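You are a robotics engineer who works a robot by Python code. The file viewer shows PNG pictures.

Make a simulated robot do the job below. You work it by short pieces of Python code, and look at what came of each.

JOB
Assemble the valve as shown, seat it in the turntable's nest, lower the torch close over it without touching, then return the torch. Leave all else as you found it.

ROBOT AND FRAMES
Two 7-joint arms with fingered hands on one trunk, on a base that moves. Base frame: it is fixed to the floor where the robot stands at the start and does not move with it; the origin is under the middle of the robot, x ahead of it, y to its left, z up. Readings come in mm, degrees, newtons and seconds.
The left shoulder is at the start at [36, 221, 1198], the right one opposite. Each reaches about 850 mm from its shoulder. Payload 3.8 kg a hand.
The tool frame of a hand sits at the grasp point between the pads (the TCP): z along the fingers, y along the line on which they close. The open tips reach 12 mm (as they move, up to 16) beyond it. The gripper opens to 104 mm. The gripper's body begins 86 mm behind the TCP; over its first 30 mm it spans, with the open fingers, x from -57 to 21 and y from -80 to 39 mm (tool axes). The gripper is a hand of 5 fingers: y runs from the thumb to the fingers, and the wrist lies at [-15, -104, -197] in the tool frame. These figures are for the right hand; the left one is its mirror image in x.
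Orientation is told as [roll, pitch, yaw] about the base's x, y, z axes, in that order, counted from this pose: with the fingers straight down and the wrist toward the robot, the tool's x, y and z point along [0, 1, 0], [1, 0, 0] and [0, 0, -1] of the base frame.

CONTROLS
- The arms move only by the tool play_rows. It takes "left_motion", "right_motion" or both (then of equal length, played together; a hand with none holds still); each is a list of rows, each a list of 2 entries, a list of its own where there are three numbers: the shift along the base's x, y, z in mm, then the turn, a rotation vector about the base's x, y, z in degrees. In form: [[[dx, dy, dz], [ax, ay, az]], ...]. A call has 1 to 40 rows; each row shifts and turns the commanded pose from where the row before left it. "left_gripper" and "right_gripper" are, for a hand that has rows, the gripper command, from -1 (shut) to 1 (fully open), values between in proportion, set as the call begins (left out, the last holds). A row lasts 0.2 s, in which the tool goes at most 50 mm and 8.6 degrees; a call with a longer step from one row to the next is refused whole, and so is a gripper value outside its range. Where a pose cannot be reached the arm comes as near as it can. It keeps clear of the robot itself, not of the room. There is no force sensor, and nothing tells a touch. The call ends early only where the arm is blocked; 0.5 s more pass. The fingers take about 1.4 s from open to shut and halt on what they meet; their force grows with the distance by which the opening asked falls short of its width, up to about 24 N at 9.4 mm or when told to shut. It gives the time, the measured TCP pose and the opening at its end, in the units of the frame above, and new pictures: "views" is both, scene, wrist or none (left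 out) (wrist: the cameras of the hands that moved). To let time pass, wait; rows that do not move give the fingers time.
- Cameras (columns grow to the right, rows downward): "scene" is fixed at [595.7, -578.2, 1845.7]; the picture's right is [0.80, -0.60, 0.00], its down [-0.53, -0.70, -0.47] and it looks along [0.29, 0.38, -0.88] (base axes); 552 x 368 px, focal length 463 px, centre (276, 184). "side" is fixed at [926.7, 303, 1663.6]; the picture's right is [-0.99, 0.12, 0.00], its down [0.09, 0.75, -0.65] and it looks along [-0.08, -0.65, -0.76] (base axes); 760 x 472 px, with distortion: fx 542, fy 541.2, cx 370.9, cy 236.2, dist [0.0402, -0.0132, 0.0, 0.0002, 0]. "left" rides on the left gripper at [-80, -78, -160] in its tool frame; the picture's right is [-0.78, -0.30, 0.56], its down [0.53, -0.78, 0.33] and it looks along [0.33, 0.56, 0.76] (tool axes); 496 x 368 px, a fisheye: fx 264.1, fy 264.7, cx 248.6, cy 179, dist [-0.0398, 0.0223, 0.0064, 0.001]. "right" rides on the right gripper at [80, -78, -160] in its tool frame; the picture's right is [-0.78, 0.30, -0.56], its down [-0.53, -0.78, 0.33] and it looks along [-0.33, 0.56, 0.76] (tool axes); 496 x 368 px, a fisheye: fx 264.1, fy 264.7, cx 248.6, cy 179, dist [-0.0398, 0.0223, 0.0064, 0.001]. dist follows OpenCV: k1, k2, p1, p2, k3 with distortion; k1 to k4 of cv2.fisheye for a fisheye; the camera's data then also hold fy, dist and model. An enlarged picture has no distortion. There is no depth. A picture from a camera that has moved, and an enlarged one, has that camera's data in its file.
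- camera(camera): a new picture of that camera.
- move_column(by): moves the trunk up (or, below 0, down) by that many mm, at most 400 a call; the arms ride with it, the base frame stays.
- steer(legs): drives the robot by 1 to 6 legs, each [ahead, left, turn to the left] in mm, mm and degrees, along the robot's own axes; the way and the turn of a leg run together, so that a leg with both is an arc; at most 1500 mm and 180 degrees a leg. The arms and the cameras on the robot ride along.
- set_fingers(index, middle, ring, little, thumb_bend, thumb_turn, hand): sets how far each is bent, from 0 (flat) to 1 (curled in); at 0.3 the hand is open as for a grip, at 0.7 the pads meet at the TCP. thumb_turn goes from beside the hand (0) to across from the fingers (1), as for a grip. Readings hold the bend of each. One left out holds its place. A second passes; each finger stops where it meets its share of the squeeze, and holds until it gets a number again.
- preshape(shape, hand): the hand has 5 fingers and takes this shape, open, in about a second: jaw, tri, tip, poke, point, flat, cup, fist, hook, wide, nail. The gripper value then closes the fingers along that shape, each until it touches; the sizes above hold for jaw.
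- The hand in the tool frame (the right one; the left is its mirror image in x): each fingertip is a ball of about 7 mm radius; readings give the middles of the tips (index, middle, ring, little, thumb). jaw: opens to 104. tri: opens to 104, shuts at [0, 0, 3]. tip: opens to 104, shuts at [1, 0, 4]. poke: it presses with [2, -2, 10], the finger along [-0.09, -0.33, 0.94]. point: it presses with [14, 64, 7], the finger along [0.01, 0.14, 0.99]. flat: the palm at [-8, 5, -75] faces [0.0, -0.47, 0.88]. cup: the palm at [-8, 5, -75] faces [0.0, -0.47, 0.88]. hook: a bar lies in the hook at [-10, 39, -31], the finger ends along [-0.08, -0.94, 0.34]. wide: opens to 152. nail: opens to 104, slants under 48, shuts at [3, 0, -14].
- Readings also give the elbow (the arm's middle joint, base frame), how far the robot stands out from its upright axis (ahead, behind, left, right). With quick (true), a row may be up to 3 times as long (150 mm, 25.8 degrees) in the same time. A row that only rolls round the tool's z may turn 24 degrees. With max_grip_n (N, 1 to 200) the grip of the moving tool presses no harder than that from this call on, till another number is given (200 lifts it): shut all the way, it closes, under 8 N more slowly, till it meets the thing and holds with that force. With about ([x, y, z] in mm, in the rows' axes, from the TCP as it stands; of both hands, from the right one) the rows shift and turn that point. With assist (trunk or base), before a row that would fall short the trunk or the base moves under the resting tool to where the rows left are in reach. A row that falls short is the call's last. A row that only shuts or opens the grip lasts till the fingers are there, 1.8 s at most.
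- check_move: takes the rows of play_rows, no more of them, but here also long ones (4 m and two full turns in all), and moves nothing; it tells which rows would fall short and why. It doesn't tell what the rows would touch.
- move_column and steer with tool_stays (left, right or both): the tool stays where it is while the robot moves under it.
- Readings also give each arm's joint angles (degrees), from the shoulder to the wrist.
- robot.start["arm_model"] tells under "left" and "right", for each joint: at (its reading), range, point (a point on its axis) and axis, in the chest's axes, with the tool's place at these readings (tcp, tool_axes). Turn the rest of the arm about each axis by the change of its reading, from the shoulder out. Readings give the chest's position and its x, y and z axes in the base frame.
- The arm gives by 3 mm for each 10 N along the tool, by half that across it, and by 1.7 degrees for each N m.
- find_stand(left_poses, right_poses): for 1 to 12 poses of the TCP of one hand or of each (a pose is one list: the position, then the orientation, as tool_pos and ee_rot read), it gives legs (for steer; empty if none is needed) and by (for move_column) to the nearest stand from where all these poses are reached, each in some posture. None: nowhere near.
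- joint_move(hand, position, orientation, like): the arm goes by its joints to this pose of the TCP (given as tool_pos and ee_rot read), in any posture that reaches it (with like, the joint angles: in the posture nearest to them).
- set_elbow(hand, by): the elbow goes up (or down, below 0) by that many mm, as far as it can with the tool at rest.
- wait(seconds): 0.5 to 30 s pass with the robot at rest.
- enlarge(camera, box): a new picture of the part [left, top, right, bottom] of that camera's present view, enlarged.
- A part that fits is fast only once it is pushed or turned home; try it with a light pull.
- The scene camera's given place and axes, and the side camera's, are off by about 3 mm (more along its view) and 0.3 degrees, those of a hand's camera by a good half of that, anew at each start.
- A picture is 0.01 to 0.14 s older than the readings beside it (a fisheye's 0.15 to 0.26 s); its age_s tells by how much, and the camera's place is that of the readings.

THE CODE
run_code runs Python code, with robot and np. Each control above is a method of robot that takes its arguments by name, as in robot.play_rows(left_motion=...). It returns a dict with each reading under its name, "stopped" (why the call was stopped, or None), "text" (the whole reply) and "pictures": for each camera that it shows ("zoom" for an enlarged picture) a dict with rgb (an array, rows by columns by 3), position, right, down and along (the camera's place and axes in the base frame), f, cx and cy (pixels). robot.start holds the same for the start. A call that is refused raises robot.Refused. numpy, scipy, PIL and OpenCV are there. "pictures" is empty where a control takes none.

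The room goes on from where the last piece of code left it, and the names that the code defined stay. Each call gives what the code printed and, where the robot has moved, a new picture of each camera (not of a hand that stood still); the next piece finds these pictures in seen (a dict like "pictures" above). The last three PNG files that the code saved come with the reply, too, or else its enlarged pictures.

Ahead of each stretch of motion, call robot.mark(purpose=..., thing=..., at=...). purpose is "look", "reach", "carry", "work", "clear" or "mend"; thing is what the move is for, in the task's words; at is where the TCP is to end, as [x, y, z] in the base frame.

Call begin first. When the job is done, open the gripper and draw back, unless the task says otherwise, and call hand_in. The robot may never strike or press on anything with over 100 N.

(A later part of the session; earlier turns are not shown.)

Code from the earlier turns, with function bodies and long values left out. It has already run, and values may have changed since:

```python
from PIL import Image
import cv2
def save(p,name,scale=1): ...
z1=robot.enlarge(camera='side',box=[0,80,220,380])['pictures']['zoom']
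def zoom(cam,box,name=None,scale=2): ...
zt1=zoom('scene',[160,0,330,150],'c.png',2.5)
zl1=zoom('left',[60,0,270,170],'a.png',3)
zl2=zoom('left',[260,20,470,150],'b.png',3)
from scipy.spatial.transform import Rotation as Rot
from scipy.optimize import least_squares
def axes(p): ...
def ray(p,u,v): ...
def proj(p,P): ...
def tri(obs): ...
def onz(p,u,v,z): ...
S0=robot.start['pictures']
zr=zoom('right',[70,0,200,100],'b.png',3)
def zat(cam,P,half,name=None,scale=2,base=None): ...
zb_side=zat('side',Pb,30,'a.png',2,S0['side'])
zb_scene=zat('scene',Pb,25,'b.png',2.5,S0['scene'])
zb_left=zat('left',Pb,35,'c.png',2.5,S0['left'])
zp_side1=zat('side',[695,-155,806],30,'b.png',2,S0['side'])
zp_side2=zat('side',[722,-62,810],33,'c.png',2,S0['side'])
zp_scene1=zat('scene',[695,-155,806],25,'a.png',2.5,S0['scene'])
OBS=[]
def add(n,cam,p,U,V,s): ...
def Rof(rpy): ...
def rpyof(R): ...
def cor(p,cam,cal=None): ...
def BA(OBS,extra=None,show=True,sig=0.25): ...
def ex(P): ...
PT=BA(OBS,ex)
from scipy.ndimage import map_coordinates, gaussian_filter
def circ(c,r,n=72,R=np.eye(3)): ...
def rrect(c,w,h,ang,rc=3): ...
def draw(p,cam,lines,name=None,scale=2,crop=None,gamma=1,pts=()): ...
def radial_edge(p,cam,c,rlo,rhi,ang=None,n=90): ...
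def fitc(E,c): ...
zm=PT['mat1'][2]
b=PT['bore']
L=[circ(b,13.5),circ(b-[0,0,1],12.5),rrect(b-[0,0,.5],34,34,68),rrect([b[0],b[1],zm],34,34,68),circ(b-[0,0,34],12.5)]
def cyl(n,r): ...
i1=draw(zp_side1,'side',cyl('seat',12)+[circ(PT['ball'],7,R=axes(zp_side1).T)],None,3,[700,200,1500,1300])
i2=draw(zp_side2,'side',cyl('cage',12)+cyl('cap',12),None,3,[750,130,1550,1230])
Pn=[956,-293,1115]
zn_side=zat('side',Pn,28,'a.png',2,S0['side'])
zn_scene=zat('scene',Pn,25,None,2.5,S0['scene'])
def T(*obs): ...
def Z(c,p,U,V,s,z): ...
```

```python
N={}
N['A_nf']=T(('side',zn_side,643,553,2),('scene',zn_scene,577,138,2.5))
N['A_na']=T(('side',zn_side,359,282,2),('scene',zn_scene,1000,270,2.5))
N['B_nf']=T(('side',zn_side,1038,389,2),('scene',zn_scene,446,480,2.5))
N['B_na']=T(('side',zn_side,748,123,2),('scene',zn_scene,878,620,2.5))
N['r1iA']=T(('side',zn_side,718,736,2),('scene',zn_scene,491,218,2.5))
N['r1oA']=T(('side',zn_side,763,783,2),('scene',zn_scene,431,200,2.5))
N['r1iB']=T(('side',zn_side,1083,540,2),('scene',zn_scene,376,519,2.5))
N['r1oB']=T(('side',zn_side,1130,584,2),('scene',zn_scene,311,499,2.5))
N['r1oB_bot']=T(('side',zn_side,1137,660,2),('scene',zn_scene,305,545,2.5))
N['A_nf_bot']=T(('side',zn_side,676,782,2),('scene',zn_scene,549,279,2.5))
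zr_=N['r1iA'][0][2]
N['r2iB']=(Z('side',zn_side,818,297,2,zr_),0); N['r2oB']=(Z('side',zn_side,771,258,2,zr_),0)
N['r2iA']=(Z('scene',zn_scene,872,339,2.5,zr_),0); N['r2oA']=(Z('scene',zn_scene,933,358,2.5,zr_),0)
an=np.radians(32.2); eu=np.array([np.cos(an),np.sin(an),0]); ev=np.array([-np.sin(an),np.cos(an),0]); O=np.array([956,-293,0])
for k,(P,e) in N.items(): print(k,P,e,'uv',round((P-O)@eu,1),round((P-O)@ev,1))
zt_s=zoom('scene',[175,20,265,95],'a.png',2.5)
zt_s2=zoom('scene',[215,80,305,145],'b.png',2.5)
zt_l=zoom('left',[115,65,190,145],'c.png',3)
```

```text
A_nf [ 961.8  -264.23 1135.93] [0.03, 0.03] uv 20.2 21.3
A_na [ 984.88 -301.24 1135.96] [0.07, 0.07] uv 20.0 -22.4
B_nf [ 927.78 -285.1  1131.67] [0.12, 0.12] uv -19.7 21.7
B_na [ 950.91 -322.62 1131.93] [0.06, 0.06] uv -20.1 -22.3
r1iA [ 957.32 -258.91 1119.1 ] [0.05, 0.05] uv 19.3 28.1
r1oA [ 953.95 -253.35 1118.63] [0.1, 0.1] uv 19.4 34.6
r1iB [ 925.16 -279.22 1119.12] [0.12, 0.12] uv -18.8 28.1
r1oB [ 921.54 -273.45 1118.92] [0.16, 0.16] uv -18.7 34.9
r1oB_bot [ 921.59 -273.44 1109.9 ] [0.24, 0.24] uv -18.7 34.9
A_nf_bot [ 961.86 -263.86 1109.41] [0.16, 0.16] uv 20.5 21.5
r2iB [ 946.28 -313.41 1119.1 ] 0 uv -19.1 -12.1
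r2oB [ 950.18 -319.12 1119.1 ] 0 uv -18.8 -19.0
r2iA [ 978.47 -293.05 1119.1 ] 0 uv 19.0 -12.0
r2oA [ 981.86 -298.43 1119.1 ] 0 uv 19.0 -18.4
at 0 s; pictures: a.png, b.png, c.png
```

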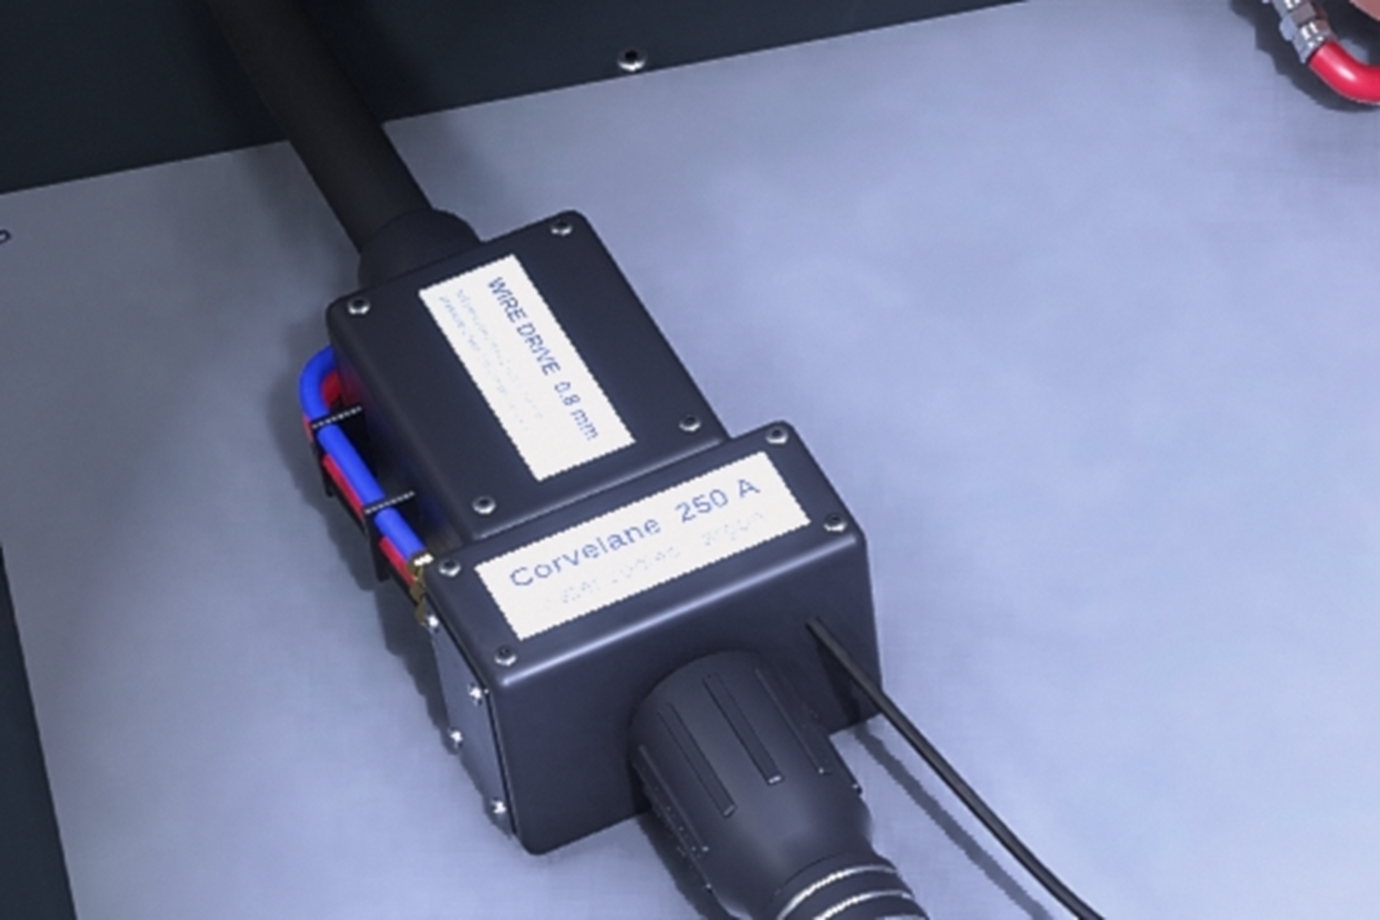

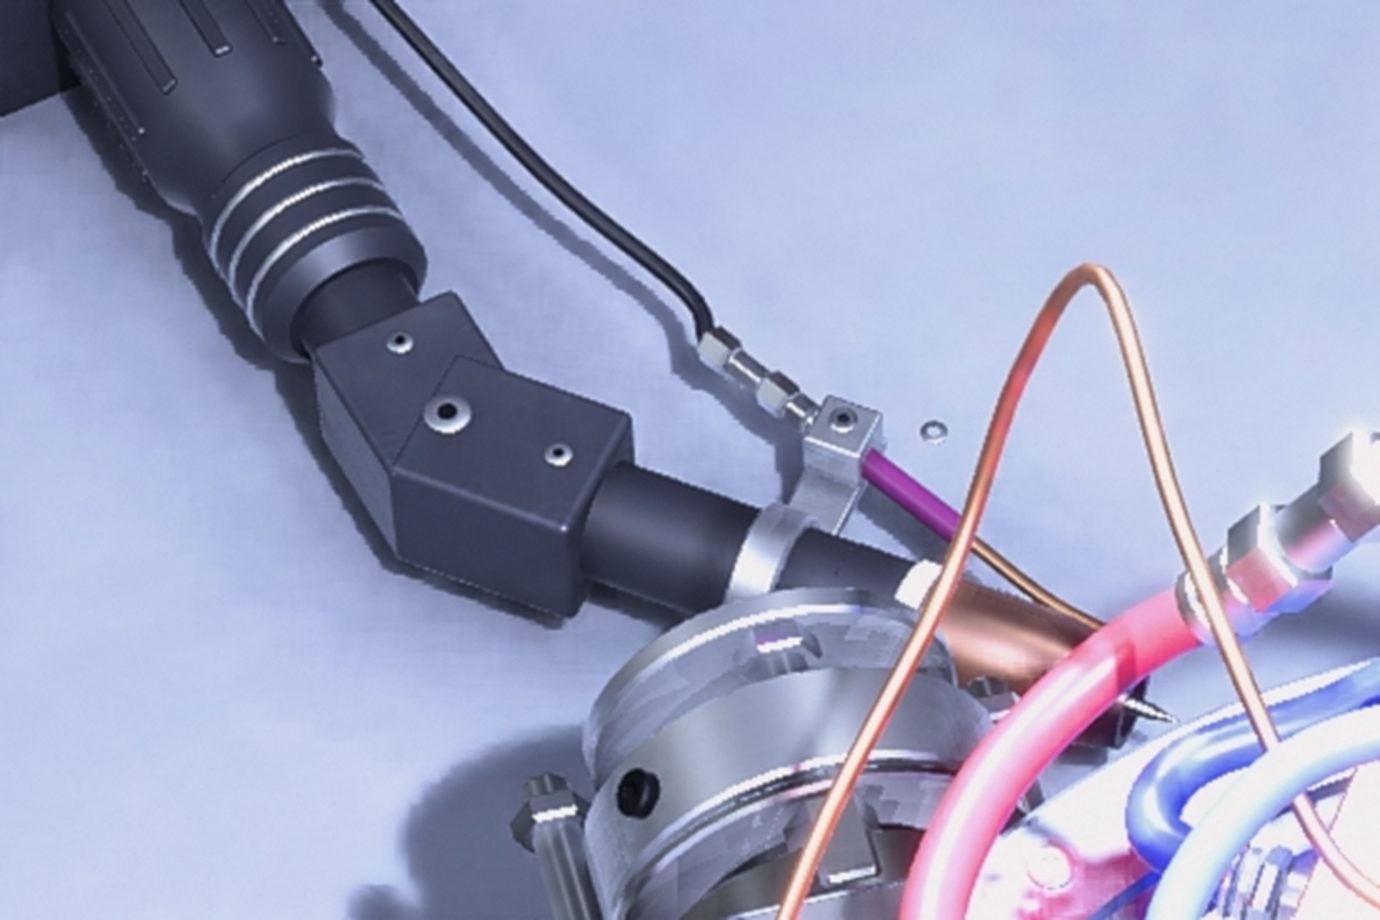

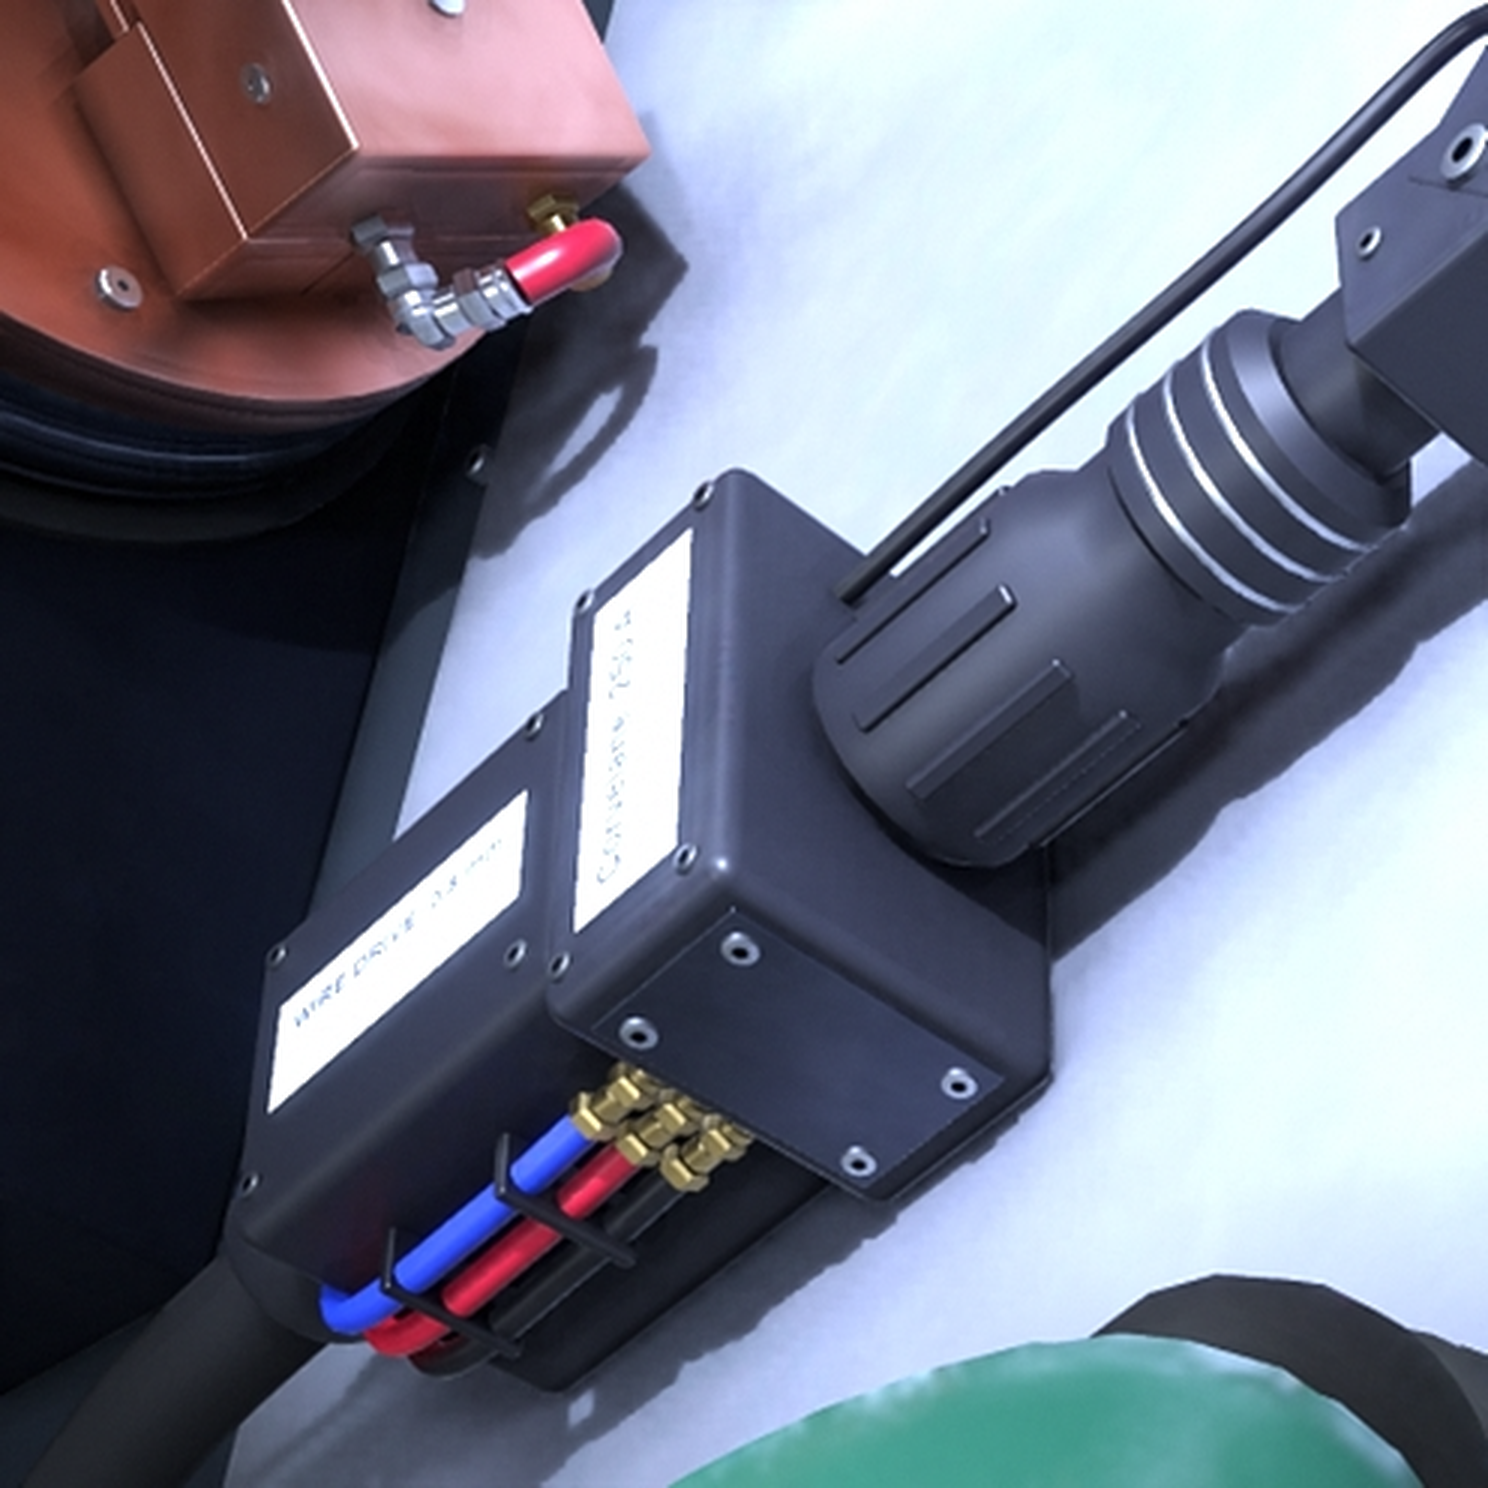

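```python
TO={}
def TS(n,a,b,ps=None,pl=None,sl=3):
    TO[n],e=T(('scene',ps or zt_s,*a,2.5),('left',pl or zt_l,*b,sl)); print(n,TO[n],e)
TS('box1_fl',(505,656),(684,857)); TS('box1_fr',(834,522),(703,494)); TS('box1_rl',(449,568),(558,964)); TS('box1_rr',(777,433),(582,602))
TS('box2_fl',(484,504),(514,953)); TS('box2_fr',(689,423),(533,722)); TS('box2_rl',(358,305),(248,1182)); TS('box2_rr',(561,228),(276,954))
TS('side_tf',(476,692),(740,948)); TS('side_bf',(498,807),(958,1085)); TS('side_br',(457,737),(857,1162))
TS('box1_bot_fl',(535,856),(1053,1075))
TS('elb1',(399,342),(1368,240),zt_s2); TS('elb2',(447,412),(1465,150),zt_s2)
TS('rib1',(729,812),(1062,668)); TS('rib2',(774,780),(1008,592))
TS('wire0',(813,623),(843,598))
TS('platescrew',(631,58),(477,460))
TS('tip',(1175,720),(1290,566),zt_s2,zl1)
TS('elb3',(558,454),(1113,787),zt_s2,zl1)
TS('elbc',(565,530),(1137,770),zt_s2,zl1)
print(T(('scene',zt1,1173,76,2.5),('left',zl1,809,633,3)),'pin')
print(T(('scene',zt1,936,169,2.5),('left',zl1,826,829,3)),'copper corner')
print(T(('scene',zt1,843,103,2.5),('left',zl1,727,828,3)),'copper corner2')
print(T(('scene',zt1,477,119,2.5),('left',zl1,697,1160,3)),'black base corner?')
print('plate corners',Z('scene',zt1,158,227,2.5,806),Z('left',zl1,1311,1160,3,806),Z('scene',zt1,1372,2,2.5,806))
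for uv in [(390,235),(330,160),(295,80),(278,0)]: print('cable',Z('scene',zt1,*uv,2.5,835))
for uv in [(700,1190),(640,1270),(560,1350),(450,1400),(350,1410),(290,1400)]: print('cableL',Z('left',zl1,*uv,3,835),ray(cor(zl1,'left'),uv[0]/3,uv[1]/3)[1])
```

```text
box1_fl [964.86 231.82 869.56] [0.9, 0.9]
box1_fr [1045.97  220.02  869.6 ] [0.88, 0.88]
box1_rl [968.76 261.04 869.79] [0.93, 0.93]
box1_rr [1050.79  250.17  869.65] [0.95, 0.95]
box2_fl [986.29 274.15 867.68] [0.87, 0.87]
box2_fr [1037.09  266.1   868.1 ] [0.86, 0.86]
box2_rl [996.1  343.18 867.88] [0.77, 0.77]
box2_rr [1047.24  335.49  867.91] [1.01, 1.01]
side_tf [958.4  236.5  857.56] [0.63, 0.63]
side_bf [958.03 236.66 818.47] [0.68, 0.68]
side_br [961.81 260.37 818.41] [0.91, 0.91]
box1_bot_fl [960.87 227.82 807.28] [0.49, 0.49]
elb1 [986.89 100.04 852.47] [0.88, 0.88]
elb2 [984.39  80.48 853.08] [0.73, 0.73]
rib1 [991.8  185.55 838.22] [1.38, 1.38]
rib2 [1002.35  183.66  846.03] [0.62, 0.62]
wire0 [1034.62  215.27  848.3 ] [0.99, 0.99]
platescrew [1060.69  275.28  913.93] [36.66, 36.66]
tip [1057.36  -49.89  836.64] [0.43, 0.43]
elb3 [996.48  61.91 850.5 ] [1.0, 1.0]
elbc [986.81  46.58 852.43] [1.81, 1.81]
(array([1370.91,  211.83,  877.74]), [1.66, 1.66]) pin
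(array([1273.73,  271.59,  829.4 ]), [1.34, 1.34]) copper corner
(array([1230.07,  290.8 ,  882.16]), [2.82, 2.82]) copper corner2
(array([1118.15,  443.21,  815.23]), [5.37, 5.37]) black base corner?
plate corners [953.97 492.48 806.  ] [778.21  60.21 806.  ] [1546.84  247.38  806.  ]
cable [1031.14  389.95  835.  ]
cable [1034.73  450.69  835.  ]
cable [1050.33  509.03  835.  ]
cable [1073.9   564.04  835.  ]
cableL [1038.99  397.39  835.  ] [ 0.74  0.57 -0.34]
cableL [1022.09  454.9   835.  ] [ 0.7   0.63 -0.33]
cableL [1021.71  537.1   835.  ] [ 0.66  0.68 -0.31]
cableL [1079.27  674.58  835.  ] [ 0.63  0.73 -0.27]
cableL [1186.76  842.39  835.  ] [ 0.62  0.75 -0.23]
cableL [1291.26  978.03  835.  ] [ 0.62  0.76 -0.2 ]
at 0 s; pictures: none, as the robot has not moved
```

```python
draw(S0['left'],None,[],'a.png',3,gamma=0.5)
draw(S0['right'],None,[],'b.png',3,gamma=0.5)
draw(S0['scene'],None,[],'c.png',2.7,gamma=0.55)
```

```text
at 0 s; pictures: a.png, b.png, c.png
```

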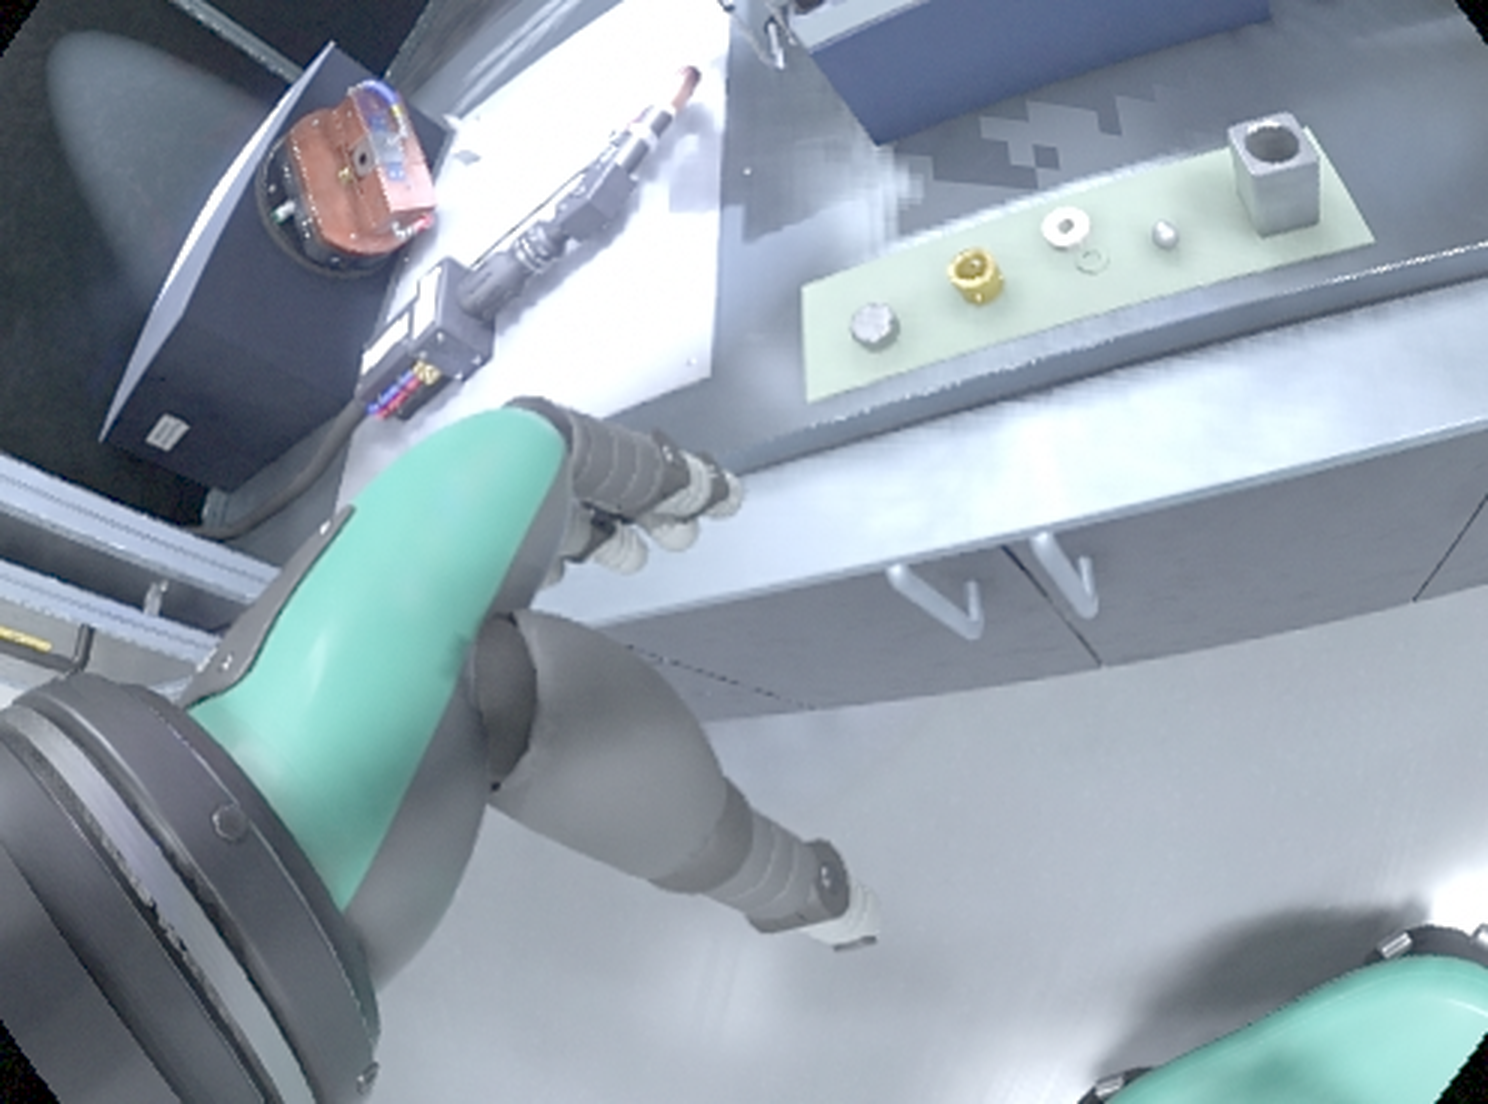

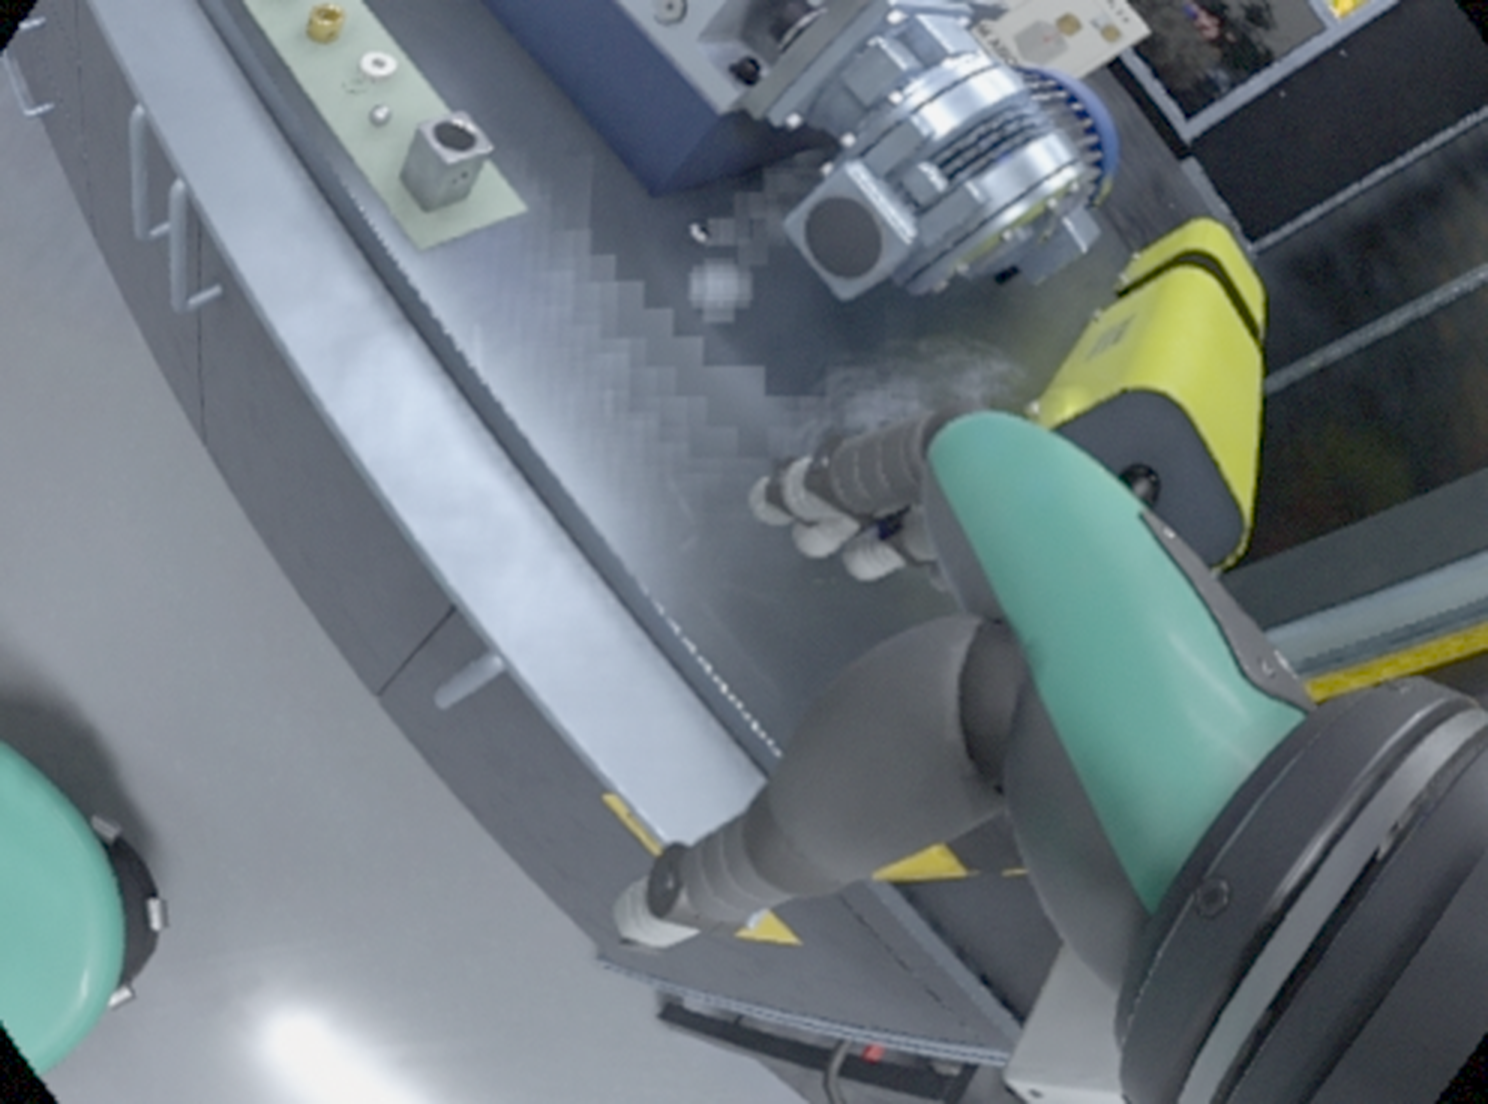

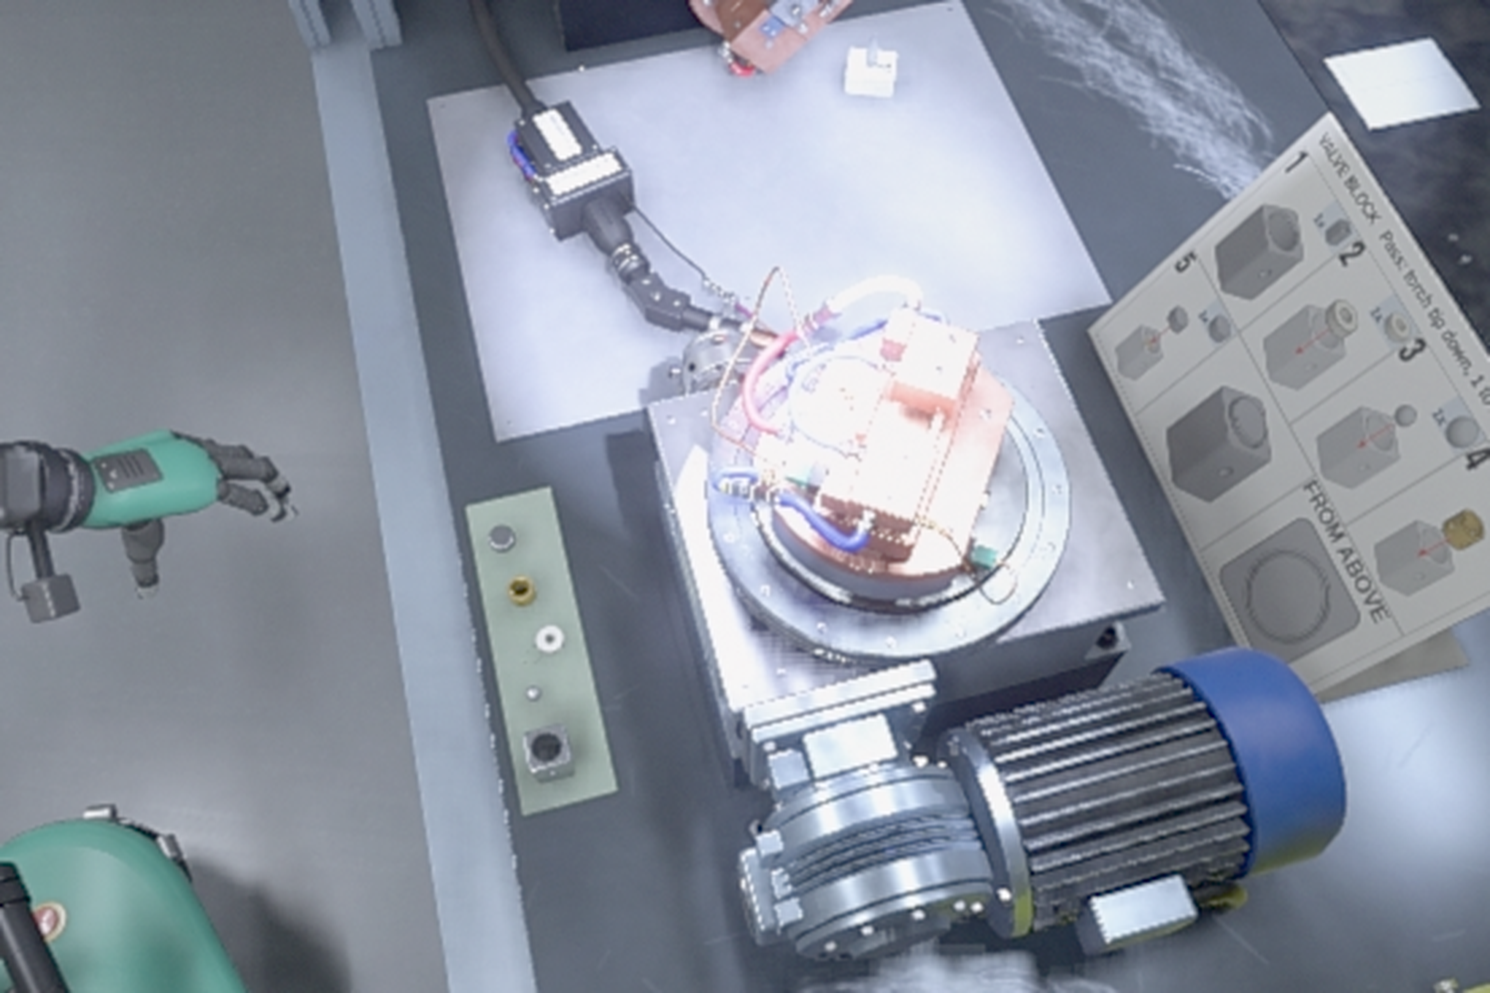

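```python
ab=np.radians(-21.96); eF=np.array([np.cos(ab),np.sin(ab),0]); eL=np.array([-np.sin(ab),np.cos(ab),0])
def FL(P): P=np.array(P,float); return np.array([P@eF,P@eL,P[2]])
def fromFL(F,L,z): return F*eF+L*eL+np.array([0,0,z])
def show(n,r): print(n,r[0],'FL',FL(r[0]),r[1])
show('handle1 top',T(('left',S0['left'],897,572,3),('right',S0['right'],140,112,3)))
show('handle2 top',T(('left',S0['left'],1042,542,3),('right',S0['right'],180,187,3)))
show('handle2 bot',T(('left',S0['left'],1090,612,3),('right',S0['right'],180,305,3)))
show('door gap bottom',T(('left',S0['left'],1100,663,3),('right',S0['right'],205,440,3)))
for z in (770,780,790):
    print(z,FL(Z('scene',S0['scene'],400,570,2.7,z)),FL(Z('side',S0['side'],543,300,1,z)),FL(Z('left',S0['left'],1000,545,3,z)))
for z in (100,200,300):
    print('base',z,Z('scene',S0['scene'],180,860,2.7,z),Z('scene',S0['scene'],240,990,2.7,z),Z('right',S0['right'],160,912,3,z),Z('left',S0['left'],1430,925,3,z),Z('side',S0['side'],596,440,1,z))
show('tt plate corner near-left',T(('scene',S0['scene'],648,403,2.7),('side',z1,1248,765,2)))
show('tt plate corner far-left',T(('scene',S0['scene'],1039,320,2.7),('side',z1,588,615,2)))
show('tt plate corner far-right',T(('scene',S0['scene'],1164,602,2.7),('side',z1,806,263,2)))
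show('tt base near-left',T(('left',zl2,160,747,3),('right',zr,978,270,3)))
show('tt base near-right',T(('left',zl2,1042,284,3),('right',S0['right'],655,196,3)))
print('left post',FL(Z('scene',S0['scene'],385,48,2.7,804)),FL(Z('scene',S0['scene'],320,50,2.7,780)))
print('right post',FL(Z('side',S0['side'],512,178,1,804)),FL(Z('side',S0['side'],549,175,1,780)))
print('gearbox',FL(Z('side',S0['side'],436,210,1,900)),FL(Z('scene',S0['scene'],745,900,2.7,950)))
```

```text
handle1 top [672.93  44.03 677.51] FL [607.64 292.49 677.51] [0.77, 0.77]
handle2 top [636.86 -43.65 678.33] FL [606.98 197.67 678.33] [0.46, 0.46]
handle2 bot [633.16 -44.48 531.76] FL [603.85 195.52 531.76] [1.21, 1.21]
door gap bottom [695.59 -14.07 130.6 ] FL [650.38 247.07 130.6 ] [0.59, 0.59]
770 [585.06 253.   770.  ] [568.81 -48.79 770.  ] [573.97 200.32 770.  ]
780 [586.79 247.73 780.  ] [570.8  -41.21 780.  ] [569.89 197.75 780.  ]
790 [588.52 242.46 790.  ] [572.78 -33.64 790.  ] [565.82 195.18 790.  ]
base 100 [203.11 185.2  100.  ] [193.52 -16.76 100.  ] [ 152.79 -272.37  100.  ] [ 194.79 -233.44  100.  ] [ 209.53 -196.11  100.  ]
base 200 [225.74 141.42 200.  ] [216.7  -48.96 200.  ] [ 169.83 -280.27  200.  ] [ 219.76 -216.03  200.  ] [ 255.41 -164.13  200.  ]
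base 300 [248.38  97.64 300.  ] [239.89 -81.16 300.  ] [ 186.87 -288.16  300.  ] [ 244.74 -198.63  300.  ] [ 301.29 -132.16  300.  ]
tt plate corner near-left [ 858.8  -103.51 1002.37] FL [ 835.2   225.16 1002.37] [0.49, 0.49]
tt plate corner far-left [1164.49 -230.61  998.55] FL [1166.24  221.59  998.55] [1.6, 1.6]
tt plate corner far-right [1064.03 -472.26  999.86] FL [1163.44  -40.09  999.86] [1.08, 1.08]
tt base near-left [ 858.22 -104.05  805.9 ] FL [834.86 224.44 805.9 ] [0.47, 0.47]
tt base near-right [ 759.56 -347.99  806.  ] FL [834.59 -38.69 806.  ] [1.07, 1.07]
left post [664.75 911.57 804.  ] [586.8 956.8 780. ]
right post [ 661.99 -351.64  804.  ] [ 575.51 -411.68  780.  ]
gearbox [ 806.24 -112.68  900.  ] [ 812.76 -155.41  950.  ]
at 0 s; pictures: none, as the robot has not moved
```

```python
AM=robot.start['arm_model']
def rodr(a,t):
    K=np.array([[0,-a[2],a[1]],[a[2],0,-a[0]],[-a[1],a[0],0]]); return np.eye(3)+np.sin(t)*K+(1-np.cos(t))*K@K
MOD={h:dict(at=np.array(m['at']),pt=np.array(m['point']),ax=np.array(m['axis'])/np.linalg.norm(m['axis'],axis=1)[:,None],tcp=np.array(m['tcp']),R=np.array(m['tool_axes']).T,rng=np.array(m['range'])) for h,m in AM.items()}
def fk(h,q):
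    m=MOD[h]; R=np.eye(3); t=np.zeros(3); pts=[]; axs=[]
    for i in range(7):
        pts.append(R@m['pt'][i]+t); axs.append(R@m['ax'][i])
        Ri=rodr(m['ax'][i],np.radians(q[i]-m['at'][i])); t=t+R@(m['pt'][i]-Ri@m['pt'][i]); R=R@Ri
    return R@m['tcp']+t,R@m['R'],np.array(pts),np.array(axs)
def chest(F,L,hd=0,dz=0,pitch=5.17):
    Rz=Rot.from_euler('z',np.degrees(ab)+hd,degrees=True).as_matrix()
    return fromFL(F,L,1200.8+dz)+Rz@[-7,0,0],Rz@Rot.from_euler('y',pitch,degrees=True).as_matrix()
def chest_of(r): return np.array(r['chest position']),np.array(r['chest axes']).T
def ik(h,ch,P,R,q0,iters=60,center=0.3):
    Pc=ch[1].T@(np.array(P)-ch[0]); Rc=ch[1].T@R; q=np.array(q0,float); rng=MOD[h]['rng']; mid=rng.mean(1); hw=(rng[:,1]-rng[:,0])/2
    for it in range(iters):
        p,Rr,pts,axs=fk(h,q); e=np.r_[Pc-p,200*Rot.from_matrix(Rc@Rr.T).as_rotvec()]
        J=np.r_[np.cross(axs,p-pts).T,200*axs.T]
        Ji=J.T@np.linalg.inv(J@J.T+100*np.eye(6)); dq=Ji@e
        if it<iters-10:
            g=-((q-mid)/hw)**5*center; dq=dq+(np.eye(7)-np.linalg.pinv(J)@J)@g
        s=np.abs(dq).max(); dq*=min(1,0.3/max(s,1e-9)); q=np.clip(q+np.degrees(dq),rng[:,0],rng[:,1])
    p,Rr,pts,axs=fk(h,q); err=np.linalg.norm(np.r_[Pc-p,200*Rot.from_matrix(Rc@Rr.T).as_rotvec()])
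    marg=np.minimum(q-rng[:,0],rng[:,1]-q).min()
    return q,err,marg,pts@ch[1].T+ch[0]
r0=robot.start
for h in('left','right'):
    p,R,_,_=fk(h,r0[h+'_joint angles']); c=chest_of(r0); print(c[1]@p+c[0],rpyof(c[1]@R))
qL=[40,20,-20,90,0,-80,20]; qR=[40,20,20,90,0,-80,-20]
print(rpyof(chest(0,0,21.96)[1]@fk('right',qR)[1]),fk('right',qR)[0],fk('left',qL)[0],rpyof(chest(0,0,21.96)[1]@fk('left',qL)[1]))
for q in ([40,6.2,-36.4,103.8,3.8,-98.3,37.3],[40,6.2,36.4,103.8,-3.8,-98.3,-37.3],[40,6.2,-36.4,103.8,3.8,98.3,37.3],[40,6.2,36.4,103.8,-3.8,98.3,-37.3]):
    p,R,_,_=fk('right',q); print(p,rpyof(c[1]@R))
```

```text
[524.35  22.79 947.07] [-0.1  -0.01 -0.01]
[ 406.16 -435.1   975.99] [-0.11 -0.01  0.06]
[-19.12  -9.13 -10.98] [ 600.88 -520.83 -143.56] [ 659.41  265.62 -213.65] [13.85 -8.09  7.44]
[ 550.13  -22.33 -204.83] [ 0.09 -0.01  0.01]
[ 519.51 -490.05 -168.43] [-10.25  -0.64  -7.05]
[241.64 -38.44 105.13] [-134.69   -6.71 -120.2 ]
[ 234.41 -400.38  157.42] [139.23   2.39 112.94]
at 0 s; pictures: none, as the robot has not moved
```

```python
def Rz(a): return Rot.from_euler('z',a,degrees=True).as_matrix()
def Rax(ax,a): return Rot.from_rotvec(np.radians(a)*np.array(ax,float)/np.linalg.norm(ax)).as_matrix()
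NEST=np.array([951.7,-286.2,1109.6])
# torch frame at rest: columns a (to the tip), b (to the bend), n (up)
ta=np.array([-0.146,-0.989,0]); ta/=np.linalg.norm(ta); tb=np.array([-ta[1],ta[0],0]); tn=np.array([0,0,1.])
TG=np.array([1007.6,240.7,837.]); TTIP=np.array([1057.6,-49.9,836.6]); TN=TTIP-np.array([984.4,80.5,836.6]); TN/=np.linalg.norm(TN)
print(tb,(TTIP-TG)@np.c_[ta,tb,tn],np.degrees(np.arccos(TN@ta)))
def passpose(psi,tau,dn=10,s=0):
    Rg=Rax(tb,tau)@np.c_[-ta,tb,-tn]; Pg=TG+dn*tn-s*ta
    zt=Rz(psi)@[1,0,0]; A=np.c_[TN,-tn,np.cross(TN,-tn)]; d=np.array([0,0,-1.]); B=np.c_[d,zt,np.cross(d,zt)]
    Q=B@A.T; tip=NEST+[0,0,46+15]
    return Pg,Rg,tip+Q@(Pg-TTIP),Q@Rg
print(passpose(-22,20)[1]@[15,-104,-197])
for F,L in [(250,200),(280,200),(280,280),(280,350)]:
  for dz in (0,120):
    ch=chest(F,L,0,dz); print('stand',F,L,dz)
    for tau in (-25,0,25):
        s=''
        Pg,Rg,_,_=passpose(0,tau); q,e,m,_=ik('left',ch,Pg,Rg,qL); s+=f' tau {tau} pick e{e:.0f} m{m:.0f} |'
        for psi in (0,-22,-45,-70):
            _,_,P,R=passpose(psi,tau); q2,e,m,_=ik('left',ch,P,R,[90,40,-40,50,0,0,0]); s+=f' psi{psi} e{e:.0f} m{m:.0f}'
        print(s)
    s=''
    for yaw,pit in [(-57.8,0),(-57.8,-25),(32.2,0),(32.2,-25)]:
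        R=Rz(yaw)@Rof([0,pit,0]); 
        for h,q0 in(('right',qR),('left',qL)):
            q,e,m,_=ik(h,ch,NEST+[0,0,40],R,q0); s+=f' {h[0]}({yaw},{pit}) e{e:.0f} m{m:.0f}'
    print(s); s=''
    for n in('bore','cap'):
        for h,q0 in(('right',qR),('left',qL)):
            q,e,m,_=ik(h,ch,PT[n],Rof([0,0,-22]),q0); s+=f' {n} {h[0]} e{e:.0f} m{m:.0f}'
    print(s)
```

```text
[ 0.99 -0.15  0.  ] [280.18  91.9   -0.4 ] 37.705235109278064
[-110.67  -37.52  190.25]
stand 250 200 0
 tau -25 pick e0 m55 | psi0 e256 m0 psi-22 e180 m0 psi-45 e84 m0 psi-70 e68 m1
 tau 0 pick e0 m48 | psi0 e224 m0 psi-22 e121 m8 psi-45 e37 m1 psi-70 e40 m2
 tau 25 pick e0 m39 | psi0 e174 m0 psi-22 e45 m9 psi-45 e21 m1 psi-70 e44 m17
 r(-57.8,0) e25 m0 l(-57.8,0) e67 m0 r(-57.8,-25) e0 m20 l(-57.8,-25) e0 m15 r(32.2,0) e43 m3 l(32.2,0) e180 m0 r(32.2,-25) e0 m12 l(32.2,-25) e250 m0
 bore r e0 m20 bore l e0 m16 cap r e0 m28 cap l e0 m30
stand 250 200 120
 tau -25 pick e0 m49 | psi0 e254 m0 psi-22 e110 m7 psi-45 e62 m7 psi-70 e19 m11
 tau 0 pick e0 m52 | psi0 e222 m0 psi-22 e111 m0 psi-45 e0 m14 psi-70 e0 m18
 tau 25 pick e0 m48 | psi0 e177 m0 psi-22 e0 m9 psi-45 e0 m22 psi-70 e12 m17
 r(-57.8,0) e12 m12 l(-57.8,0) e48 m11 r(-57.8,-25) e0 m22 l(-57.8,-25) e0 m18 r(32.2,0) e31 m2 l(32.2,0) e99 m1 r(32.2,-25) e0 m24 l(32.2,-25) e255 m0
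 bore r e0 m35 bore l e0 m12 cap r e0 m30 cap l e0 m39
stand 280 200 0
 tau -25 pick e0 m55 | psi0 e244 m0 psi-22 e172 m0 psi-45 e66 m7 psi-70 e49 m11
 tau 0 pick e0 m47 | psi0 e218 m0 psi-22 e87 m8 psi-45 e18 m8 psi-70 e19 m15
 tau 25 pick e0 m36 | psi0 e173 m0 psi-22 e6 m0 psi-45 e0 m16 psi-70 e21 m17
 r(-57.8,0) e0 m9 l(-57.8,0) e44 m0 r(-57.8,-25) e0 m22 l(-57.8,-25) e0 m24 r(32.2,0) e19 m5 l(32.2,0) e174 m0 r(32.2,-25) e0 m37 l(32.2,-25) e246 m0
 bore r e0 m14 bore l e0 m16 cap r e0 m27 cap l e0 m25
stand 280 200 120
 tau -25 pick e0 m55 | psi0 e206 m0 psi-22 e181 m0 psi-45 e90 m0 psi-70 e0 m12
 tau 0 pick e0 m55 | psi0 e200 m0 psi-22 e52 m0 psi-45 e0 m22 psi-70 e0 m28
 tau 25 pick e0 m51 | psi0 e118 m0 psi-22 e0 m18 psi-45 e0 m29 psi-70 e0 m25
 r(-57.8,0) e0 m21 l(-57.8,0) e32 m0 r(-57.8,-25) e0 m24 l(-57.8,-25) e0 m25 r(32.2,0) e5 m14 l(32.2,0) e179 m0 r(32.2,-25) e0 m37 l(32.2,-25) e251 m0
 bore r e0 m30 bore l e0 m13 cap r e0 m31 cap l e0 m40
stand 280 280 0
 tau -25 pick e0 m52 | psi0 e340 m0 psi-22 e250 m8 psi-45 e158 m8 psi-70 e79 m8
 tau 0 pick e0 m42 | psi0 e321 m0 psi-22 e164 m7 psi-45 e93 m7 psi-70 e44 m9
 tau 25 pick e0 m30 | psi0 e278 m0 psi-22 e105 m6 psi-45 e47 m7 psi-70 e45 m0
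 r(-57.8,0) e0 m21 l(-57.8,0) e114 m0 r(-57.8,-25) e0 m24 l(-57.8,-25) e0 m2 r(32.2,0) e23 m1 l(32.2,0) e258 m0 r(32.2,-25) e0 m37 l(32.2,-25) e336 m0
 bore r e0 m14 bore l e0 m0 cap r e0 m25 cap l e0 m26
stand 280 280 120
 tau -25 pick e0 m52 | psi0 e320 m0 psi-22 e232 m7 psi-45 e149 m0 psi-70 e28 m7
 tau 0 pick e0 m51 | psi0 e294 m0 psi-22 e126 m1 psi-45 e69 m0 psi-70 e0 m5
 tau 25 pick e0 m45 | psi0 e239 m0 psi-22 e116 m0 psi-45 e0 m10 psi-70 e11 m3
 r(-57.8,0) e0 m26 l(-57.8,0) e115 m0 r(-57.8,-25) e0 m29 l(-57.8,-25) e0 m8 r(32.2,0) e9 m0 l(32.2,0) e267 m0 r(32.2,-25) e0 m40 l(32.2,-25) e347 m0
 bore r e0 m31 bore l e77 m0 cap r e0 m37 cap l e0 m32
stand 280 350 0
 tau -25 pick e0 m47 | psi0 e421 m0 psi-22 e331 m8 psi-45 e205 m8 psi-70 e135 m6
 tau 0 pick e0 m38 | psi0 e407 m0 psi-22 e231 m0 psi-45 e163 m5 psi-70 e84 m8
 tau 25 pick e0 m26 | psi0 e369 m0 psi-22 e268 m0 psi-45 e133 m7 psi-70 e84 m0
 r(-57.8,0) e0 m22 l(-57.8,0) e193 m0 r(-57.8,-25) e0 m28 l(-57.8,-25) e95 m0 r(32.2,0) e32 m0 l(32.2,0) e332 m0 r(32.2,-25) e0 m16 l(32.2,-25) e414 m0
 bore r e0 m18 bore l e205 m0 cap r e0 m19 cap l e0 m23
stand 280 350 120
 tau -25 pick e0 m48 | psi0 e413 m0 psi-22 e331 m6 psi-45 e230 m6 psi-70 e127 m6
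 tau 0 pick e0 m47 | psi0 e392 m0 psi-22 e252 m3 psi-45 e228 m0 psi-70 e110 m0
 tau 25 pick e0 m39 | psi0 e339 m0 psi-22 e228 m0 psi-45 e51 m1 psi-70 e44 m0
 r(-57.8,0) e0 m27 l(-57.8,0) e200 m0 r(-57.8,-25) e0 m33 l(-57.8,-25) e114 m0 r(32.2,0) e18 m0 l(32.2,0) e345 m0 r(32.2,-25) e0 m25 l(32.2,-25) e428 m0
 bore r e0 m34 bore l e299 m0 cap r e0 m37 cap l e0 m23
at 0 s; pictures: none, as the robot has not moved
```

```python
def brief(r,hands=('left','right')):
    print('t',r['clock'],'stopped',r['stopped'])
    for h in hands:
        print(h,r[h+'_tool_pos'],r[h+'_ee_rot'],'gap',r[h+'_finger_gap'],'q',r[h+'_joint angles'],'elbow',r[h+'_elbow'])
robot.mark(purpose='reach',thing='valve parts on the mat',at=[407,-435,1095])
r=robot.move_column(by=120); print(r['text'])
```

```text
clock: 2.0
left_tool_pos: [526.6, 21.6, 1065.3]
left_ee_rot: [0.1, 0.0, -0.1]
left_finger_gap: 103.7
left_shape: jaw
left_bend: [0.3, 0.3, 0.3, 0.3, 0.3, 0.97]
left_fingertips: [[-5.7, 58.3, 2.8], [10.6, 58.1, 4.5], [27.9, 59.9, -0.2], [42.8, 56.9, -19.7], [0.5, -59.1, 2.0]]
left_joint angles: [33.3, -1.2, -29.7, 98.3, -3.2, -95.2, 29.3]
left_elbow: [194.5, 199.3, 1091.3]
right_tool_pos: [407.0, -437.2, 1093.4]
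right_ee_rot: [0.1, 0.1, -0.1]
right_finger_gap: 103.7
right_shape: jaw
right_bend: [0.3, 0.3, 0.3, 0.3, 0.3, 0.97]
right_fingertips: [[5.7, 57.9, 3.2], [-11.1, 59.0, 3.8], [-28.1, 59.1, 0.2], [-43.2, 57.0, -18.8], [-0.2, -59.3, 1.9]]
right_joint angles: [-13.4, 145.6, -29.9, 118.2, 54.7, 5.6, 81.3]
right_elbow: [96.6, -398.2, 1543.9]
trunk travel left (down, up): [-393.0, 64.0]
robot x, y, heading: [2.2, -1.2, -0.4]
stands out: [602.0, 368.0, 340.0, 498.0]
chest position: [-25.9, -1.0, 1322.8]
chest axes: [[0.9999, 0.0, -0.012], [0.0, 1.0, 0.0005], [0.012, -0.0005, 0.9999]]
at 2 s; pictures: scene, right, left, side
```

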